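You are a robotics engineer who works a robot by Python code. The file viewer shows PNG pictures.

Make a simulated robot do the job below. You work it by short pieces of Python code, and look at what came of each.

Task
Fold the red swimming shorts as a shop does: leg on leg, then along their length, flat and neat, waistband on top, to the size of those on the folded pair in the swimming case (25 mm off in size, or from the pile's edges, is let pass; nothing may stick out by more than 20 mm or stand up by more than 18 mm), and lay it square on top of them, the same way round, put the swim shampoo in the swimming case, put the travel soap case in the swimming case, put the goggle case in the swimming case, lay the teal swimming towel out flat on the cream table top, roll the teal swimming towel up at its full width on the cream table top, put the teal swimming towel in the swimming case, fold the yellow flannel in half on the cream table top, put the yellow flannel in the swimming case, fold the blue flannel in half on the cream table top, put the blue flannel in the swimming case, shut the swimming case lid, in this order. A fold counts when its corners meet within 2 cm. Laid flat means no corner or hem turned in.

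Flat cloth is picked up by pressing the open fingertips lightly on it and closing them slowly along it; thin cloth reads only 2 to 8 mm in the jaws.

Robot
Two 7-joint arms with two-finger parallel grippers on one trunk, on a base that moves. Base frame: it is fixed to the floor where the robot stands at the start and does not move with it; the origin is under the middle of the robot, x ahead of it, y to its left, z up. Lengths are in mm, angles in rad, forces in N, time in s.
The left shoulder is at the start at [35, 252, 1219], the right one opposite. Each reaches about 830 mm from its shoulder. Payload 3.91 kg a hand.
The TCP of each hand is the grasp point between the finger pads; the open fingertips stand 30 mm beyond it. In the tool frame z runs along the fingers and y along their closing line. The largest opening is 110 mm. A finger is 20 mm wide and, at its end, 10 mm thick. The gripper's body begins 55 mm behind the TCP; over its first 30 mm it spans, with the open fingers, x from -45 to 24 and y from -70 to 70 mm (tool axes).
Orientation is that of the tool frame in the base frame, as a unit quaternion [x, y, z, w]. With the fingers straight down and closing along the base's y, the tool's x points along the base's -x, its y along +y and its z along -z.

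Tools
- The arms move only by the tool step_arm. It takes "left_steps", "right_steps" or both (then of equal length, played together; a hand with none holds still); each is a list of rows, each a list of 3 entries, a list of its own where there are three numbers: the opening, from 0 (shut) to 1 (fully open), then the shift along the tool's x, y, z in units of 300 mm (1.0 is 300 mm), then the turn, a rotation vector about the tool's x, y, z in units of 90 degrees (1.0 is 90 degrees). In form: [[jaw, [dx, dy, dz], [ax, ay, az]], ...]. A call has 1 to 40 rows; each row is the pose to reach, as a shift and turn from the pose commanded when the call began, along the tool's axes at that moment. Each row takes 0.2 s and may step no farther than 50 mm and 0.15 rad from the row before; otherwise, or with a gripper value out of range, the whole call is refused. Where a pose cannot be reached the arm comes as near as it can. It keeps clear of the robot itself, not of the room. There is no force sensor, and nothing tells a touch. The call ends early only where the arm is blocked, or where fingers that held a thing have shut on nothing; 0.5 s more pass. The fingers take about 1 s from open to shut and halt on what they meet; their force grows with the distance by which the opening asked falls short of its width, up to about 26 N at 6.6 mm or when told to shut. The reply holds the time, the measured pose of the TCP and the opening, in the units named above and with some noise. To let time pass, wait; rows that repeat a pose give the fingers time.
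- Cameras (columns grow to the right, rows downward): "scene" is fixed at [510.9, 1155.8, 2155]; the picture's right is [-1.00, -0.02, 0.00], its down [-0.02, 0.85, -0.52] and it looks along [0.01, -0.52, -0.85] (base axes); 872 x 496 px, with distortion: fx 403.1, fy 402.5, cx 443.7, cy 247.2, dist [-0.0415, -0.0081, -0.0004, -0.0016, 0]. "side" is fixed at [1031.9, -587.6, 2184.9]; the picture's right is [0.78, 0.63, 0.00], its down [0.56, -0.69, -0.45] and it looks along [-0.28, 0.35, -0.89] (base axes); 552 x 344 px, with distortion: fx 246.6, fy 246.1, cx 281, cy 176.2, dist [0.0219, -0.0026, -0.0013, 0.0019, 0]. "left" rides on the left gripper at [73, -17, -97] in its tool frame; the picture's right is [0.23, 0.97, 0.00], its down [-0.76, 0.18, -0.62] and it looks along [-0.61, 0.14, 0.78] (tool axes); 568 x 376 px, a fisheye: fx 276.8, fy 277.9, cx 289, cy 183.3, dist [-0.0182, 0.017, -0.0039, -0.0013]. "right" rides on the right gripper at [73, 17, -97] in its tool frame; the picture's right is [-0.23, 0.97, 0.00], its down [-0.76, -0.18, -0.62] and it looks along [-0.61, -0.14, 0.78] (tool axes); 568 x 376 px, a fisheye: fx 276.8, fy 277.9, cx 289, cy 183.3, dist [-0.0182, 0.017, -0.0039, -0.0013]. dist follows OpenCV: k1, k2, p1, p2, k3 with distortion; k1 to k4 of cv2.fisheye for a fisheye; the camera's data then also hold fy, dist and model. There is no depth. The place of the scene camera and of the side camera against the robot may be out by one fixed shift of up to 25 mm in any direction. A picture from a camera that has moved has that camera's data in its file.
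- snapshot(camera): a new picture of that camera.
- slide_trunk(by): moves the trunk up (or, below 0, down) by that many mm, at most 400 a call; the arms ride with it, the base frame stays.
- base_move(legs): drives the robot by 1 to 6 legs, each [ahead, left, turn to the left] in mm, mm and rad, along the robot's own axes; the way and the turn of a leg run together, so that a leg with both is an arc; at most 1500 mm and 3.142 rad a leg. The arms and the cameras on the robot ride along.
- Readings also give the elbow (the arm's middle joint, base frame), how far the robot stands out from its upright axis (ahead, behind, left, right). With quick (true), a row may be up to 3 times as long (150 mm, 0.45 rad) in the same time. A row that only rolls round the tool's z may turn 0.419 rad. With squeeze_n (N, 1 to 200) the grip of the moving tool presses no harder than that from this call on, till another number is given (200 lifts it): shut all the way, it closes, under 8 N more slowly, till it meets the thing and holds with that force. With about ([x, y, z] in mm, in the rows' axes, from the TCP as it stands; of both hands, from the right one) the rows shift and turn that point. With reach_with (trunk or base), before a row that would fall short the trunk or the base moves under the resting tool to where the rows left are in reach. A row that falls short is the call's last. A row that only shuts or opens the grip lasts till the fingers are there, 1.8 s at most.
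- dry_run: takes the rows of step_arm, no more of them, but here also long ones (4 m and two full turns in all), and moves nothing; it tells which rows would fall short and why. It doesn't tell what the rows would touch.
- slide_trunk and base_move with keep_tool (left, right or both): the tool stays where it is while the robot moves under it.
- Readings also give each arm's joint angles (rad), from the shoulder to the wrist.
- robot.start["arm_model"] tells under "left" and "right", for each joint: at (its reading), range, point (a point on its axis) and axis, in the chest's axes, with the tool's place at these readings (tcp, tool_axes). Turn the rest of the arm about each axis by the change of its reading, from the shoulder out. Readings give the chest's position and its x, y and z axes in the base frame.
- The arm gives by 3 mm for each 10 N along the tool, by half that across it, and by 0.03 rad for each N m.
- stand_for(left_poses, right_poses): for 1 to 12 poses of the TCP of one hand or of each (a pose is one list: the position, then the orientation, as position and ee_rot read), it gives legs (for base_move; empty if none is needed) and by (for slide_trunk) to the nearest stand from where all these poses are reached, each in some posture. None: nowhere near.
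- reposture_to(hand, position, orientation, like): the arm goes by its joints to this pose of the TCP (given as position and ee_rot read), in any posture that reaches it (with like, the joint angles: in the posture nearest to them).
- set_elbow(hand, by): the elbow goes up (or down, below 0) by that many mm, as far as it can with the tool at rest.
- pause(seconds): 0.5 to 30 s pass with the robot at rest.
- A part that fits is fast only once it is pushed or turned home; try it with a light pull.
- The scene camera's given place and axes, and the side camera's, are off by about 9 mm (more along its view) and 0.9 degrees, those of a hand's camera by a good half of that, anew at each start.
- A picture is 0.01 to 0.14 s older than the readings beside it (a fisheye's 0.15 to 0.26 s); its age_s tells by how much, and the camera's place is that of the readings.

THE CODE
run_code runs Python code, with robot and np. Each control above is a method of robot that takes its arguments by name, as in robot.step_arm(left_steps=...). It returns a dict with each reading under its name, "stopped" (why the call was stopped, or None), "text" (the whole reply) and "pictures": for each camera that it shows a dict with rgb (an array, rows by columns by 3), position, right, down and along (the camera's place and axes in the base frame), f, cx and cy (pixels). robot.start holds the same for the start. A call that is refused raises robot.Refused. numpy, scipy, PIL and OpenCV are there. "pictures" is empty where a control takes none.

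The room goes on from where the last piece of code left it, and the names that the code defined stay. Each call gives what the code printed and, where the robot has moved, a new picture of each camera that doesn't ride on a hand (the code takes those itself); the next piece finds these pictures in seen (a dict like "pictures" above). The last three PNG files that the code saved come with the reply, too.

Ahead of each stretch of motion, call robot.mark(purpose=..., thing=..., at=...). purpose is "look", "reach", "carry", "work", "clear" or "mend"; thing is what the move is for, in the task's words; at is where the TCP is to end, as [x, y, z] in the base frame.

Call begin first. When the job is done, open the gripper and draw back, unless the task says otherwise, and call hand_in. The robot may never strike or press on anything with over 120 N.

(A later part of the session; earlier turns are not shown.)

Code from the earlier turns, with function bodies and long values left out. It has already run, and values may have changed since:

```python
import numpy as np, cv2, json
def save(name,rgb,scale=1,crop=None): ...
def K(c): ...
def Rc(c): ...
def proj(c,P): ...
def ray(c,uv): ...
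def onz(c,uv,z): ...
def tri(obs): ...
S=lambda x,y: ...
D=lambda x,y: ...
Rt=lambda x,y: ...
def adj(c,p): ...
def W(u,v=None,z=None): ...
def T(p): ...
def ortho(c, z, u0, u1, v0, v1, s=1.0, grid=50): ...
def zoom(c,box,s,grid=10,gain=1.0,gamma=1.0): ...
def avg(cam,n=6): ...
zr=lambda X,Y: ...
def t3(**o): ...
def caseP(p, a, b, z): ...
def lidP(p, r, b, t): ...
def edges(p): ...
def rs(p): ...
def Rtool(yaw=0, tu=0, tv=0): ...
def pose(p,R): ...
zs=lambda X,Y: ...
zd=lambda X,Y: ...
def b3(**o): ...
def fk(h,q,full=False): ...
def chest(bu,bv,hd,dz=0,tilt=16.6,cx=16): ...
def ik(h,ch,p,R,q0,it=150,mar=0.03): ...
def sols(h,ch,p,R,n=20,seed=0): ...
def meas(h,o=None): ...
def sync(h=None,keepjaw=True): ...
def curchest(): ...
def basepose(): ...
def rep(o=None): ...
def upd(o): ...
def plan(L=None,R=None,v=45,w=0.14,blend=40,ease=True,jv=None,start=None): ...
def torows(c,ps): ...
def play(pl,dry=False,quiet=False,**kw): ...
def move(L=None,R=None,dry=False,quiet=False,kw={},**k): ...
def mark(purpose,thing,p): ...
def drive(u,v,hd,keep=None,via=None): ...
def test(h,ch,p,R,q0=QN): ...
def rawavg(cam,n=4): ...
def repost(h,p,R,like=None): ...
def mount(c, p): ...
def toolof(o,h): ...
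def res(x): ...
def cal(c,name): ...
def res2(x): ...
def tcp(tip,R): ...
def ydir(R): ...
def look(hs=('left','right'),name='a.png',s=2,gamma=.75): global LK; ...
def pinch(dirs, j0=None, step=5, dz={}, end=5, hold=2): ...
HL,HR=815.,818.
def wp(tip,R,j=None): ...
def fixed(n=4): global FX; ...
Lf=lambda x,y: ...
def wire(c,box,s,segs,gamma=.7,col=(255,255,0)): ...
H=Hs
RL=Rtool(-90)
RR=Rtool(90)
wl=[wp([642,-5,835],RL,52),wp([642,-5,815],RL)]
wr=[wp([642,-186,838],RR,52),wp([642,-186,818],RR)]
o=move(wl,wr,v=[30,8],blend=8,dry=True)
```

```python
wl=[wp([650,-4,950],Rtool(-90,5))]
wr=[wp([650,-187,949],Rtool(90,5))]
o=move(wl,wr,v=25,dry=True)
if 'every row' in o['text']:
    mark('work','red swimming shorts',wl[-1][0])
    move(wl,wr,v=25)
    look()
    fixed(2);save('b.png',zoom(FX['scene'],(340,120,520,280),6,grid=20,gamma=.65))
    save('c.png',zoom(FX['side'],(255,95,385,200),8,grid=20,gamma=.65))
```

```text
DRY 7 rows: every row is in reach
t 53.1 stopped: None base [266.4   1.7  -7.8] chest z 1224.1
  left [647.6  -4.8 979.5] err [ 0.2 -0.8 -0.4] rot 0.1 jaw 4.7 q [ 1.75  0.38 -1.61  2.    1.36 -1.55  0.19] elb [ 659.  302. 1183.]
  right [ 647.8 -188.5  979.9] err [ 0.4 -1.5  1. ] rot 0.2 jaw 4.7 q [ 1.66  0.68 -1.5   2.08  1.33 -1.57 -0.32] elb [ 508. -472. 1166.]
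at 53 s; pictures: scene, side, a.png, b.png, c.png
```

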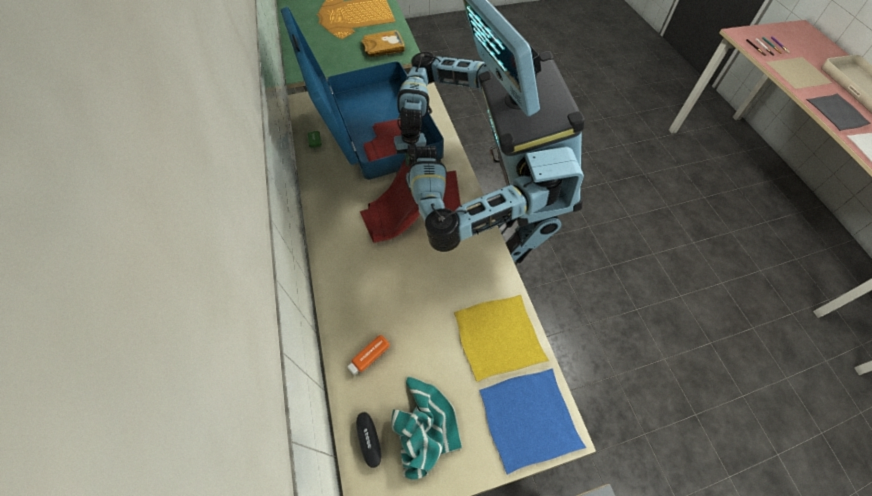

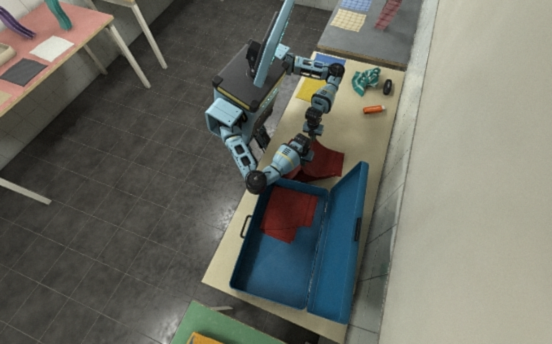

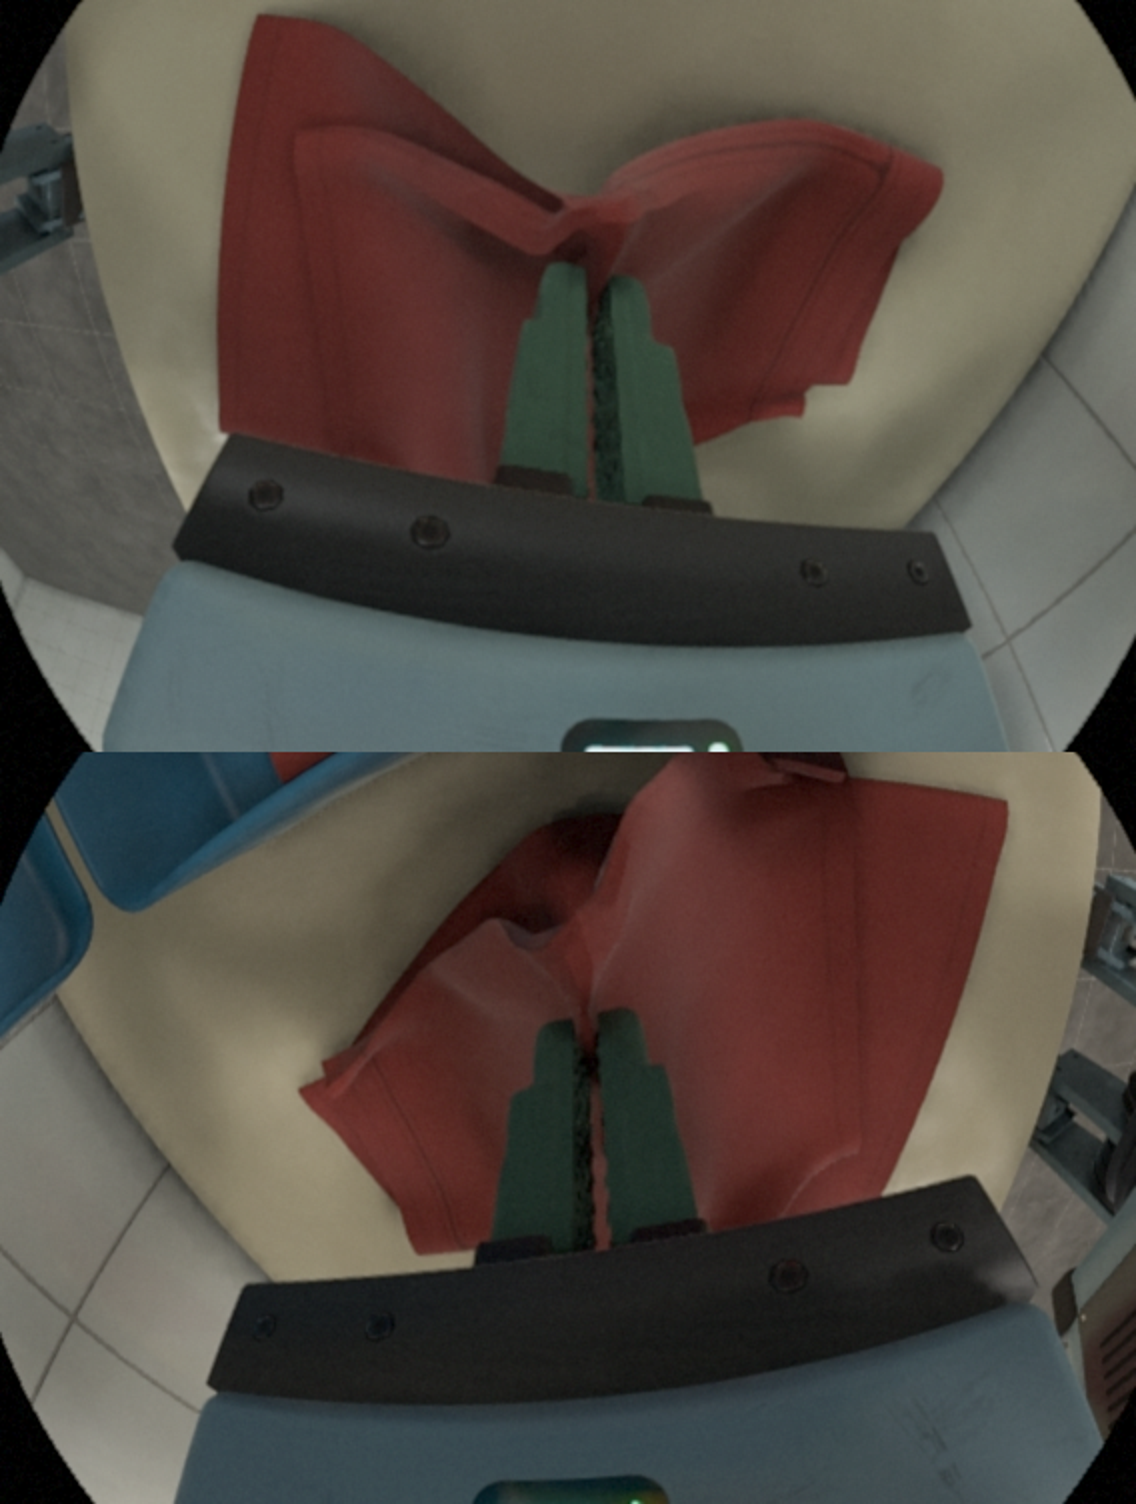

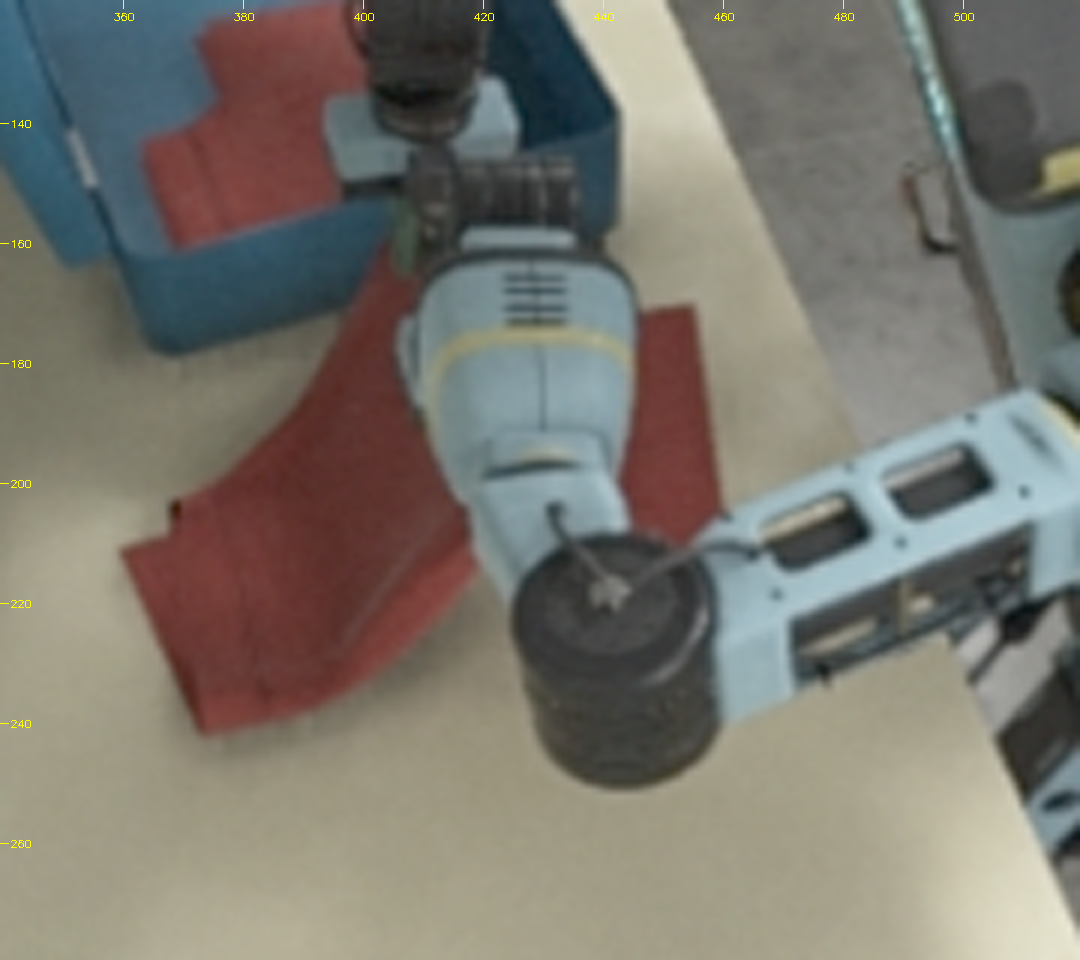

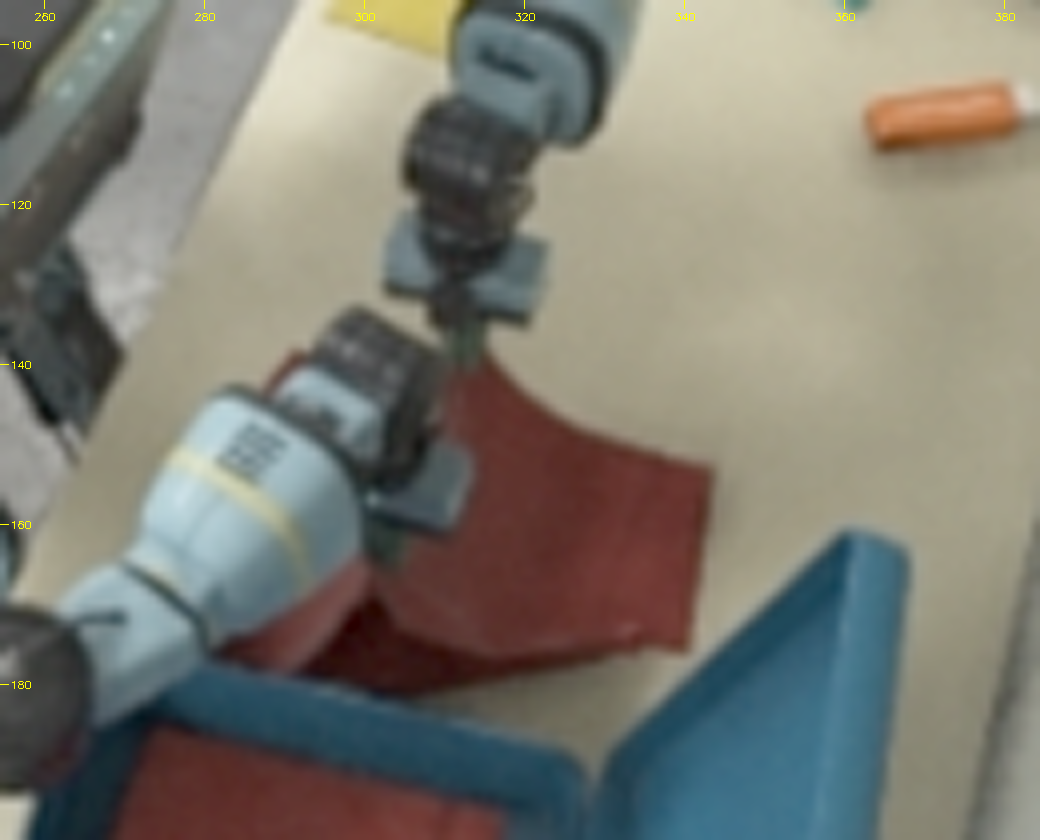

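```python
def bright(im,g=.65): return (255*(im/255.)**g).astype(np.uint8)
H=816.0
save('b.png',bright(np.hstack([ortho(FX['scene'],H+3,400,950,-320,120,1.7),ortho(FX['side'],H+3,400,950,-320,120,1.7)])))
save('c.png',bright(np.hstack([ortho(LK['left'],H+3,400,950,-320,120,1.7),ortho(LK['right'],H+3,400,950,-320,120,1.7)])))
```

```text
at 53 s; pictures: b.png, c.png
```

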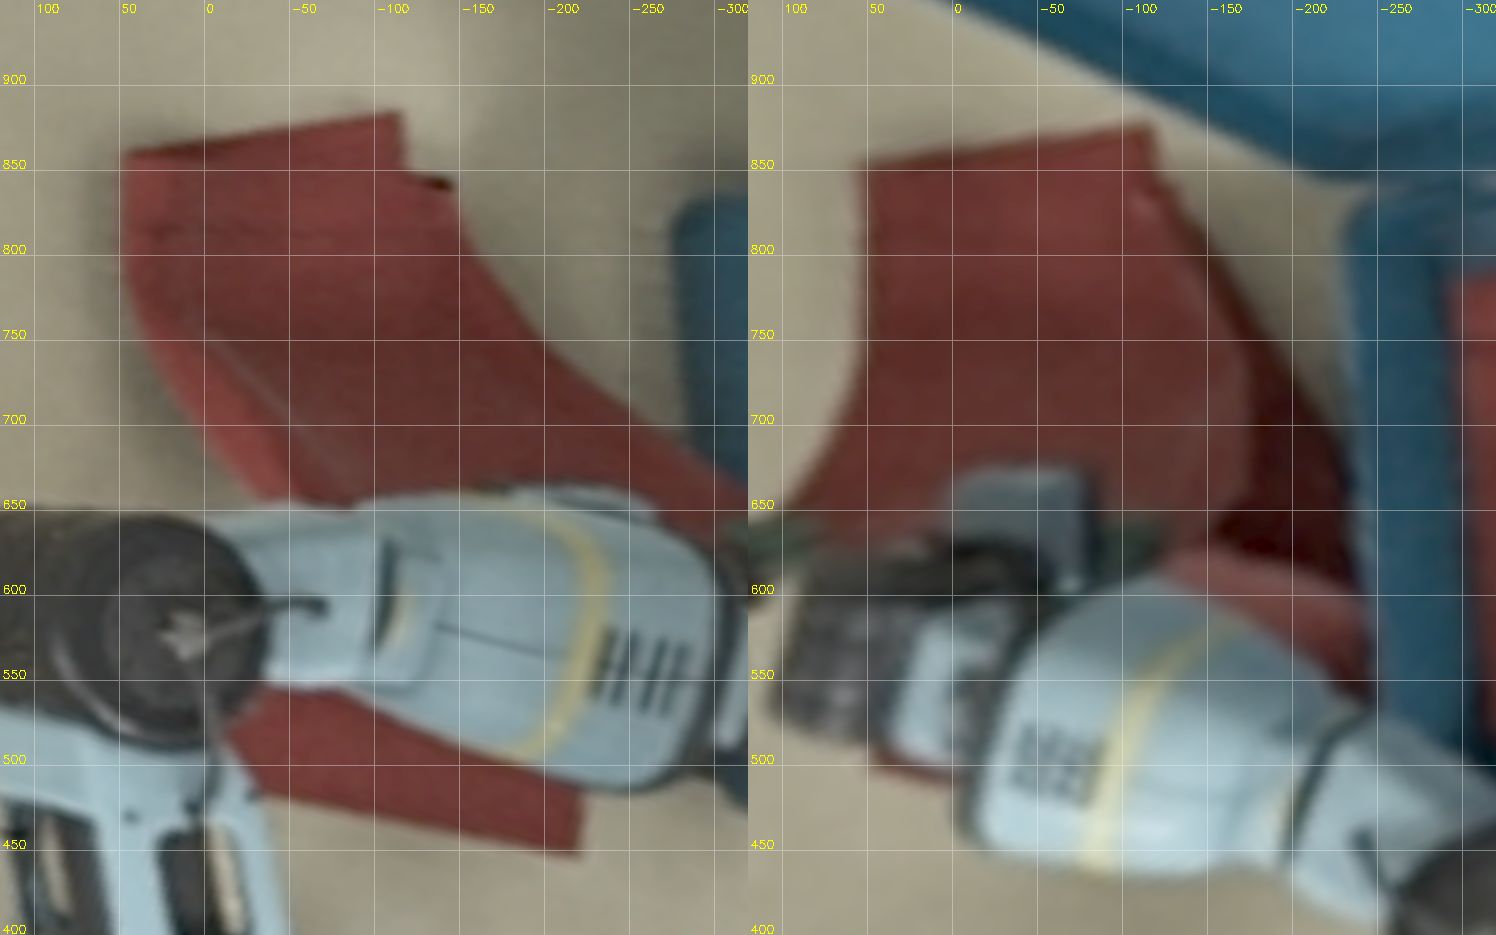

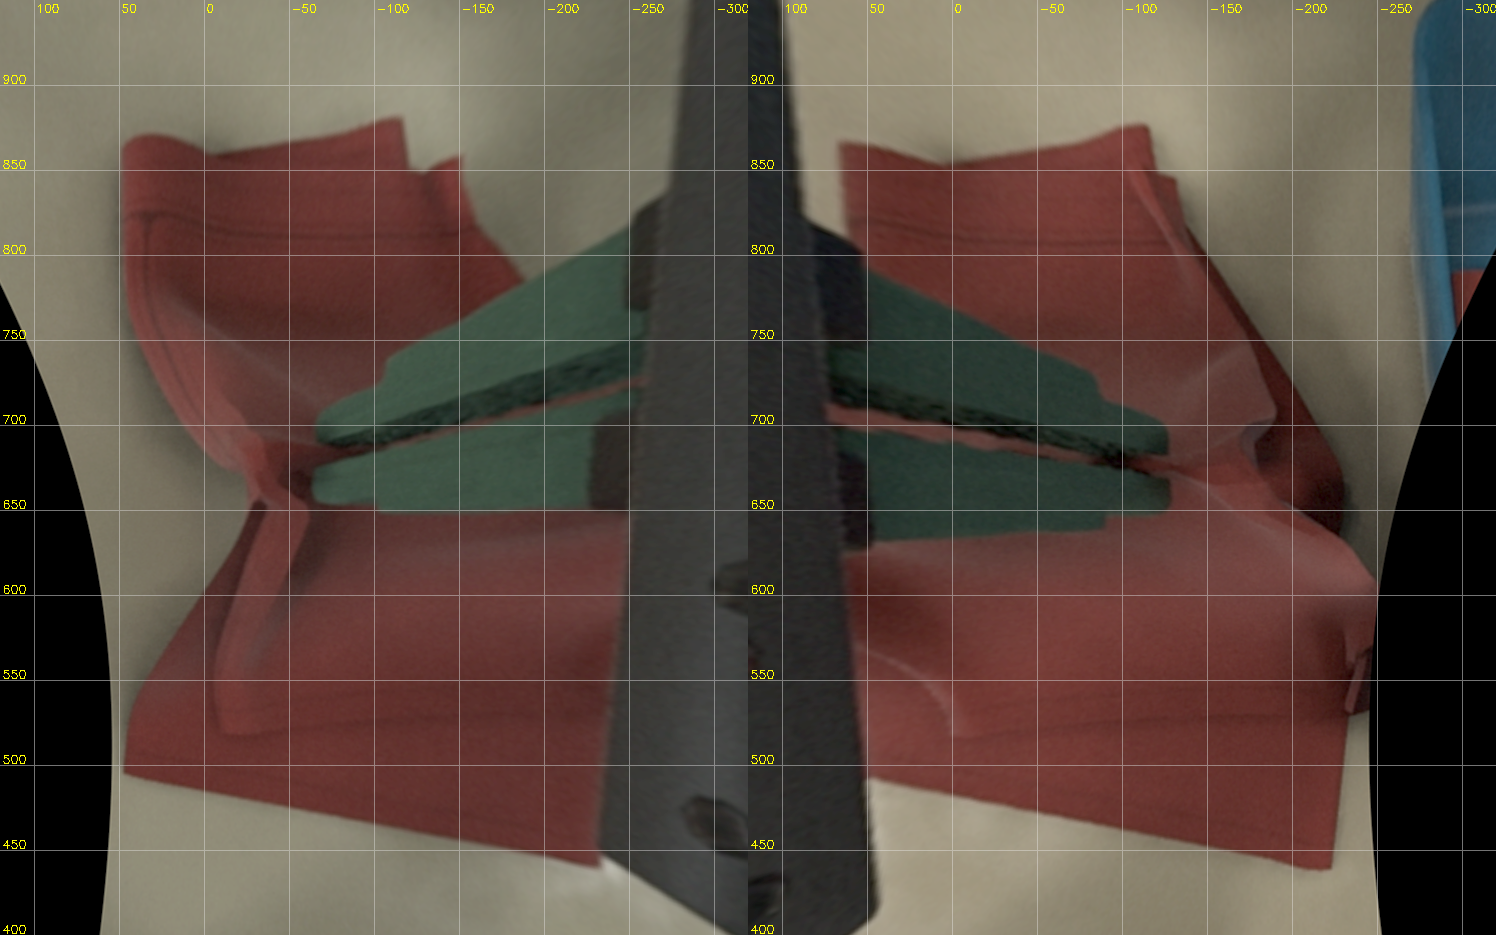

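```python
RL=Rtool(-90,5);RR=Rtool(90,5)
wl=[wp([652,0,856],RL)];wr=[wp([652,-178,852],RR)]
mark('mend','red swimming shorts',wl[-1][0])
move(wl,wr,v=22,quiet=True)
wl=[wp([652,0,858],RL,45),wp([670,0,930],Rtool(-75,8),60),wp([810,-35,915],Rtool(0,15),90)]
wr=[wp([652,-178,854],RR,45),wp([635,-175,930],Rtool(75,0),60),wp([545,-125,915],Rtool(0,0),100)]
o=move(wl,wr,v=40,w=.148,blend=20,dry=True)
if 'every row' in o['text']:
    mark('mend','red swimming shorts',wl[-1][0])
    move(wl,wr,v=40,w=.148,blend=20)
    look()
    fixed(2)
    save('b.png',bright(np.hstack([ortho(FX['scene'],H+4,400,950,-320,120,1.7),ortho(FX['side'],H+4,400,950,-320,120,1.7)])))
    save('c.png',bright(np.hstack([ortho(LK['left'],H+4,400,950,-320,120,1.7),ortho(LK['right'],H+4,400,950,-320,120,1.7)])))
```

```text
DRY 14 rows: every row is in reach
t 58.8 stopped: None base [266.4   1.7  -7.8] chest z 1223.9
  left [801.9 -35.7 943.5] err [-0.3 -0.7 -0.5] rot 0.1 jaw 88.5 q [ 1.61  0.24 -1.5   1.46  1.07 -1.5   1.35] elb [ 655.  257. 1138.]
  right [ 544.7 -126.   945.5] err [-0.3 -1.   0.5] rot 0.2 jaw 100.6 q [ 1.42  0.54 -1.44  2.3   1.22 -1.74  1.57] elb [ 516. -430. 1094.]
at 59 s; pictures: scene, side, a.png, b.png, c.png
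```

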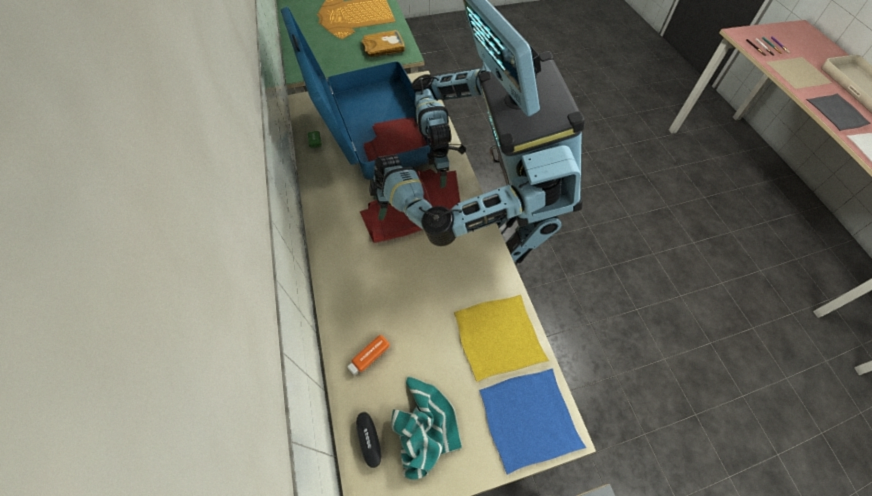

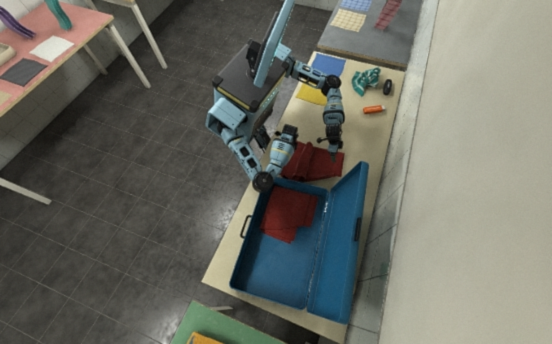

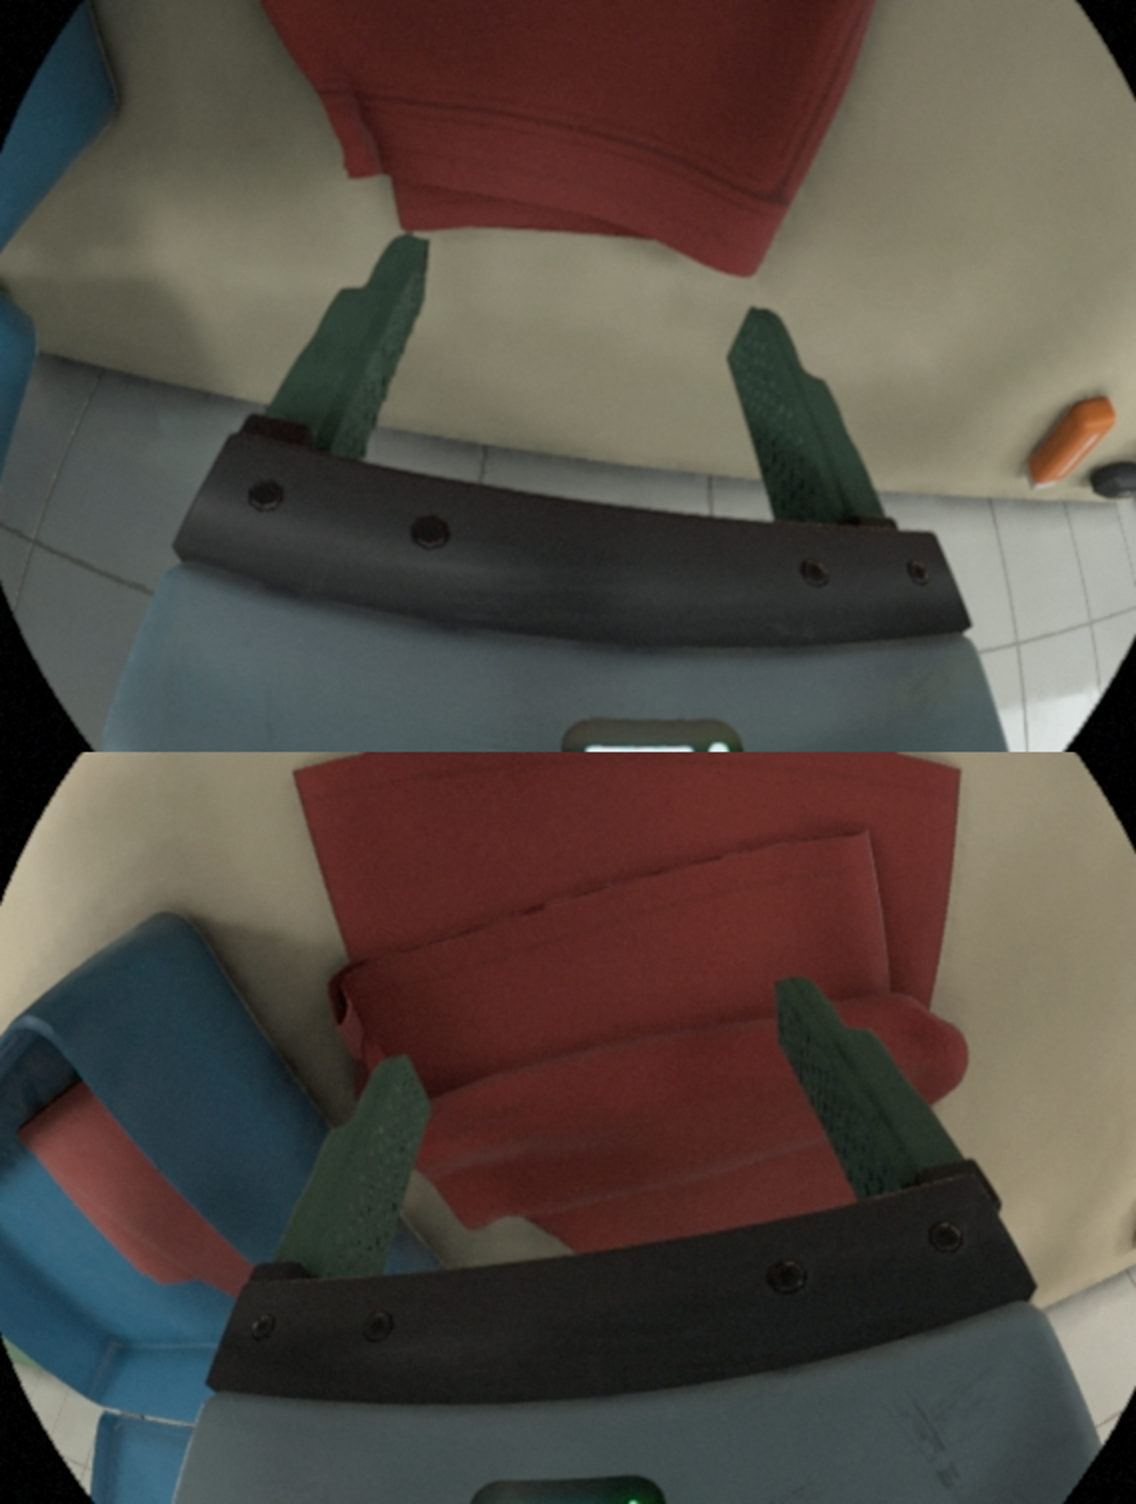

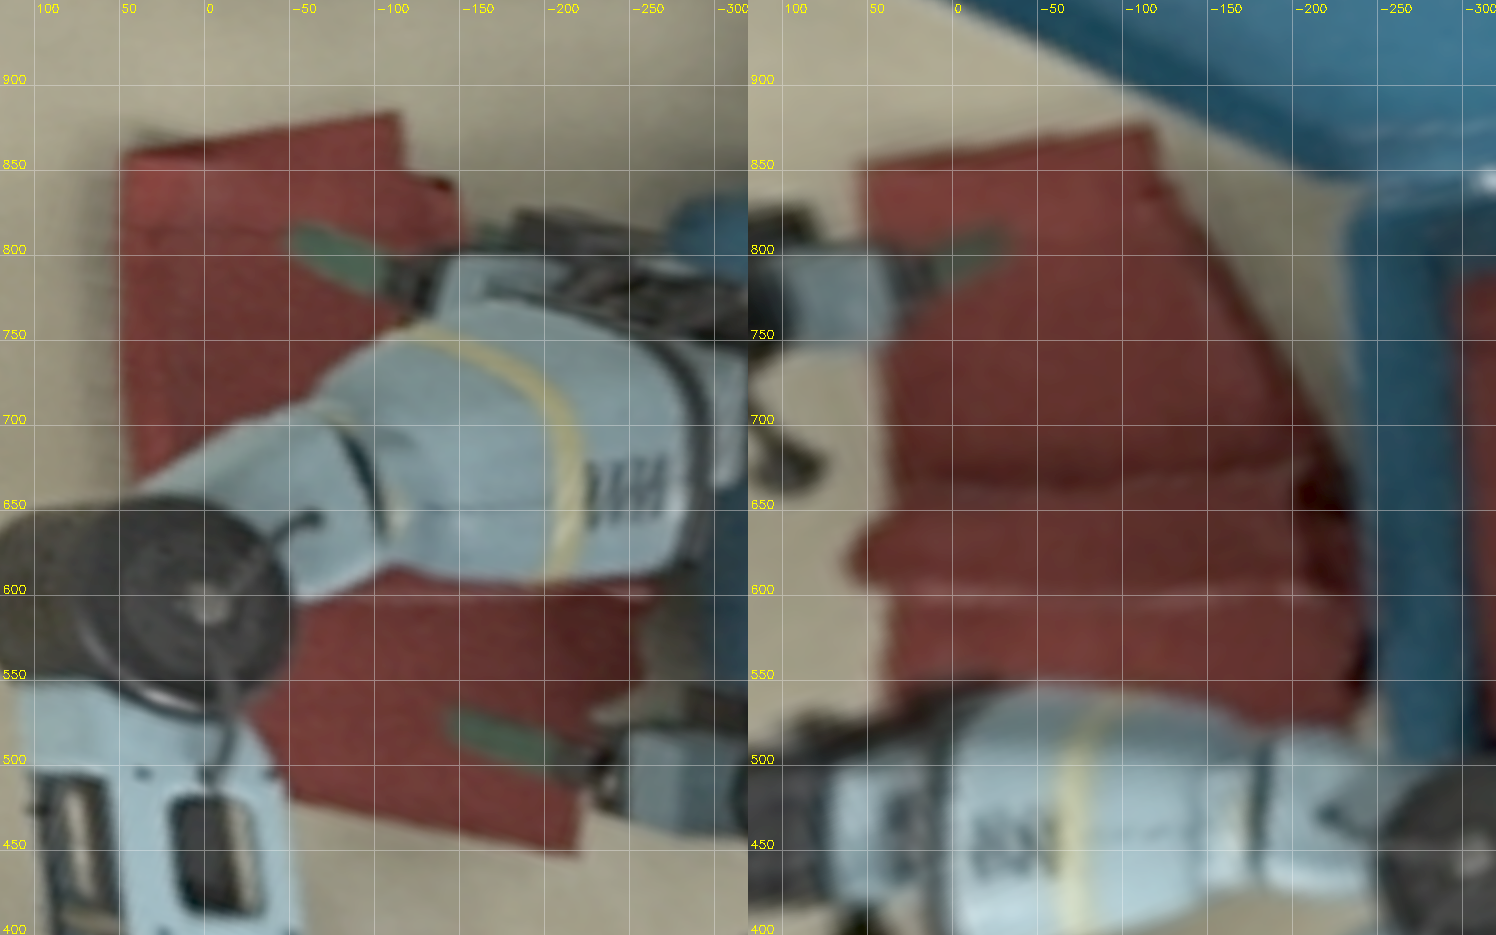

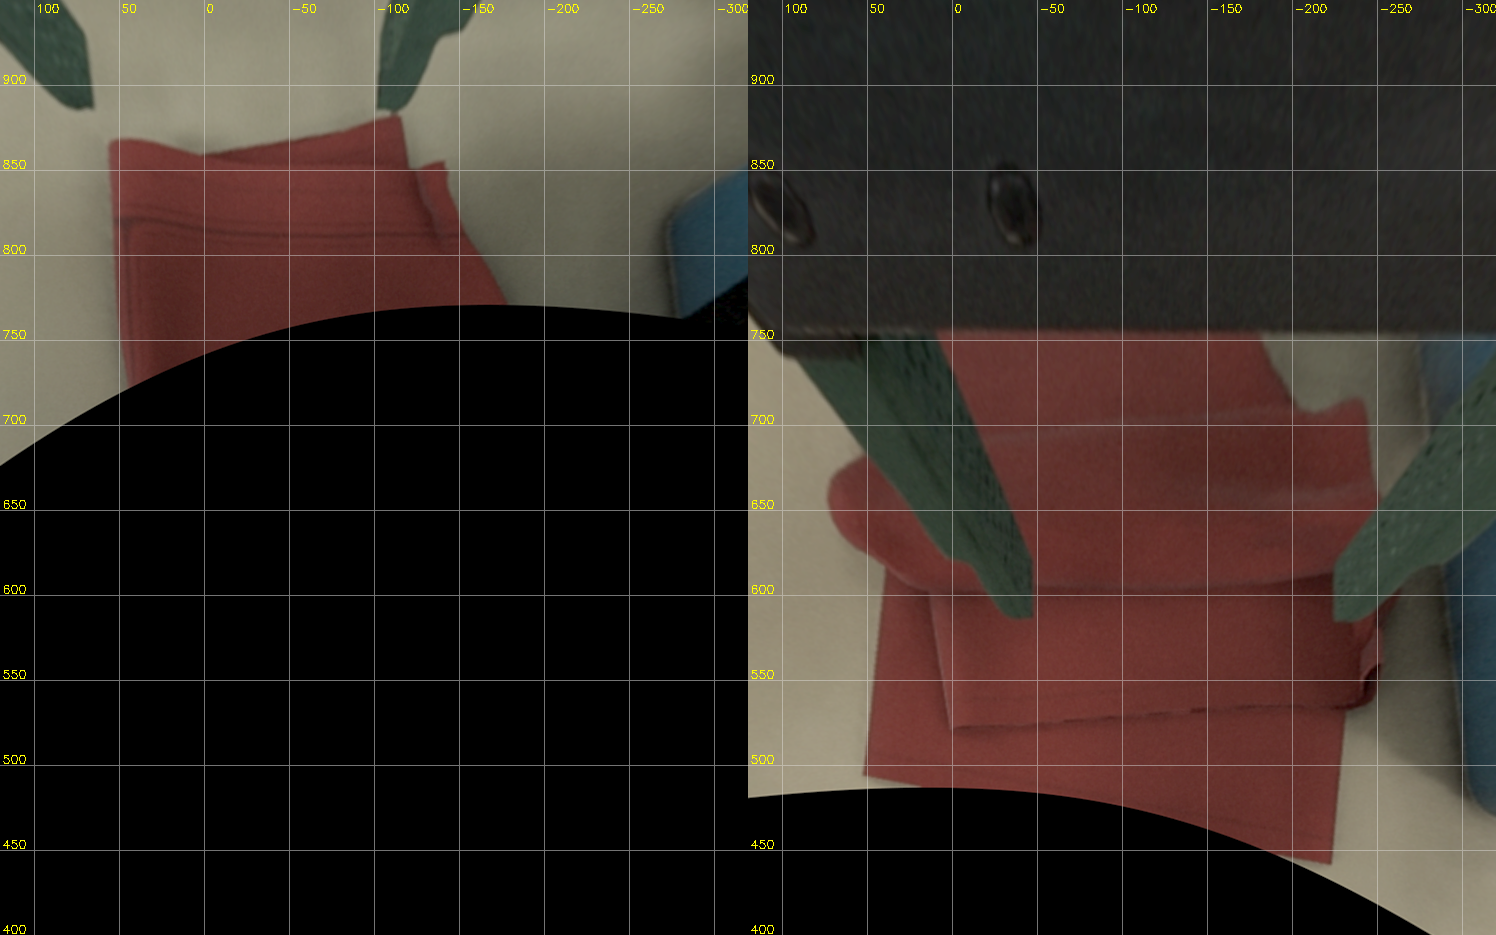

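```python
RL=Rtool(0,12);RR=Rtool(0,0)
wl=[wp([832,-48,840],RL,80),wp([832,-48,820.5],RL)]
wr=[wp([550,-120,842],RR,110),wp([550,-120,820],RR)]
o=move(wl,wr,v=[30,8],blend=8,dry=True)
if 'every row' in o['text']:
    mark('mend','red swimming shorts',wl[-1][0])
    move(wl,wr,v=[30,8],blend=8)
    look()
```

```text
DRY 7 rows: every row is in reach
t 60.7 stopped: None base [266.4   1.7  -7.8] chest z 1225.0
  left [825.7 -48.8 851.7] err [-0.1 -0.8  1.9] rot 0.3 jaw 78.9 q [ 1.48  0.12 -1.52  1.13  1.02 -1.33  1.2 ] elb [ 640.  217. 1096.]
  right [ 550.5 -120.6  852.2] err [ 0.5 -0.6  2.2] rot 0.1 jaw 108.9 q [ 1.29  0.52 -1.58  2.13  0.99 -1.58  1.48] elb [ 496. -424. 1055.]
at 61 s; pictures: scene, side, a.png
```

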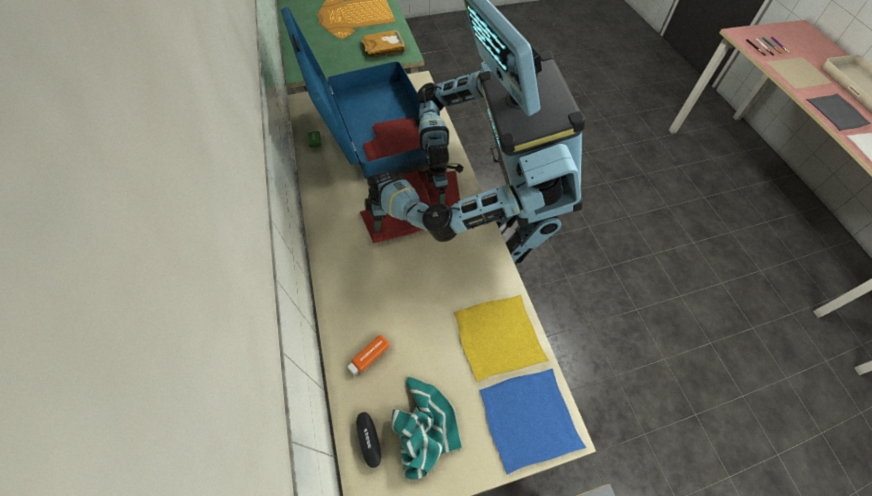

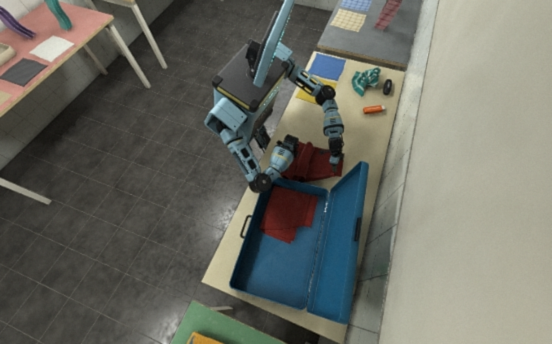

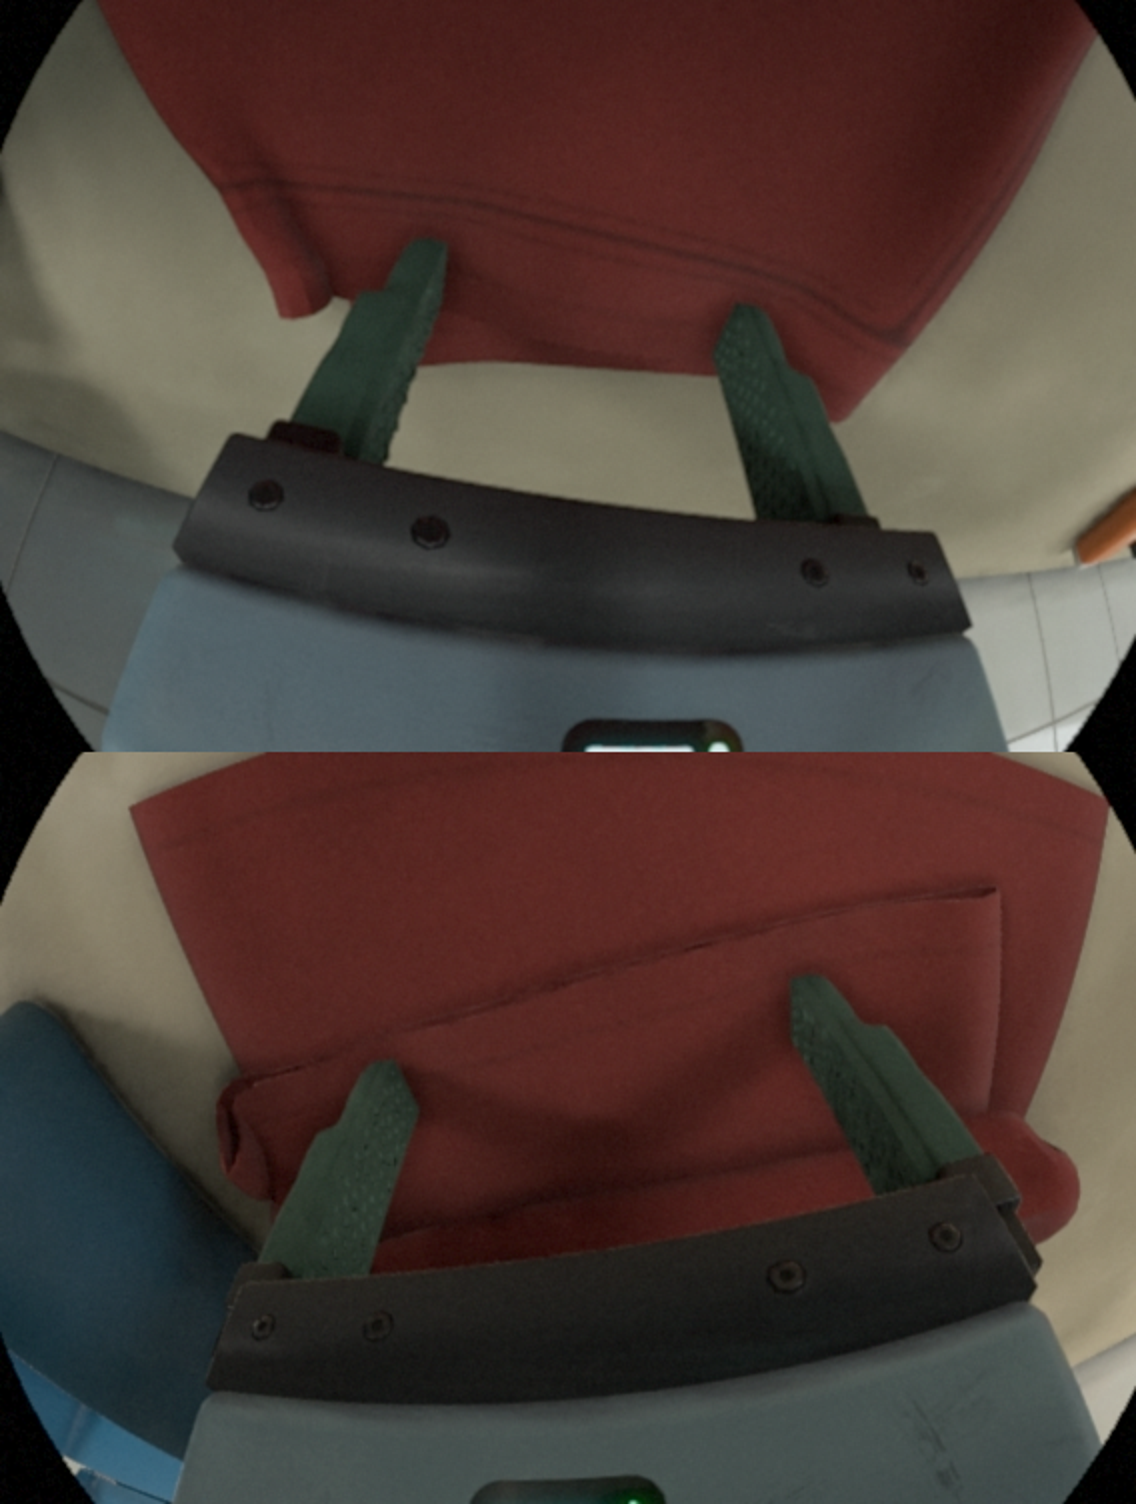

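```python
def orth2(z=None,box=(400,950,-320,120),s=1.7):
    z=z or H+4
    look();fixed(2)
    save('b.png',bright(np.hstack([ortho(FX['scene'],z,*box,s),ortho(FX['side'],z,*box,s)])))
    save('c.png',bright(np.hstack([ortho(LK['left'],z,*box,s),ortho(LK['right'],z,*box,s)])))
wl=[wp([872,-38,820.2],RL)];wr=[wp([500,-100,820],RR)]
mark('mend','red swimming shorts',wl[-1][0])
move(wl,wr,v=10)
orth2()
```

```text
t 62.6 stopped: None base [266.4   1.7  -7.8] chest z 1224.5
  left [864.9 -39.8 851.4] err [-0.9 -1.8  1.9] rot 0.3 jaw 78.6 q [ 1.5   0.07 -1.51  0.92  1.09 -1.27  1.04] elb [ 640.  198. 1104.]
  right [ 501.3 -101.   852.6] err [ 1.3 -1.   2.6] rot 0.5 jaw 108.9 q [ 1.24  0.48 -1.64  2.25  0.92 -1.65  1.63] elb [ 496. -410. 1038.]
at 63 s; pictures: scene, side, a.png, b.png, c.png
```

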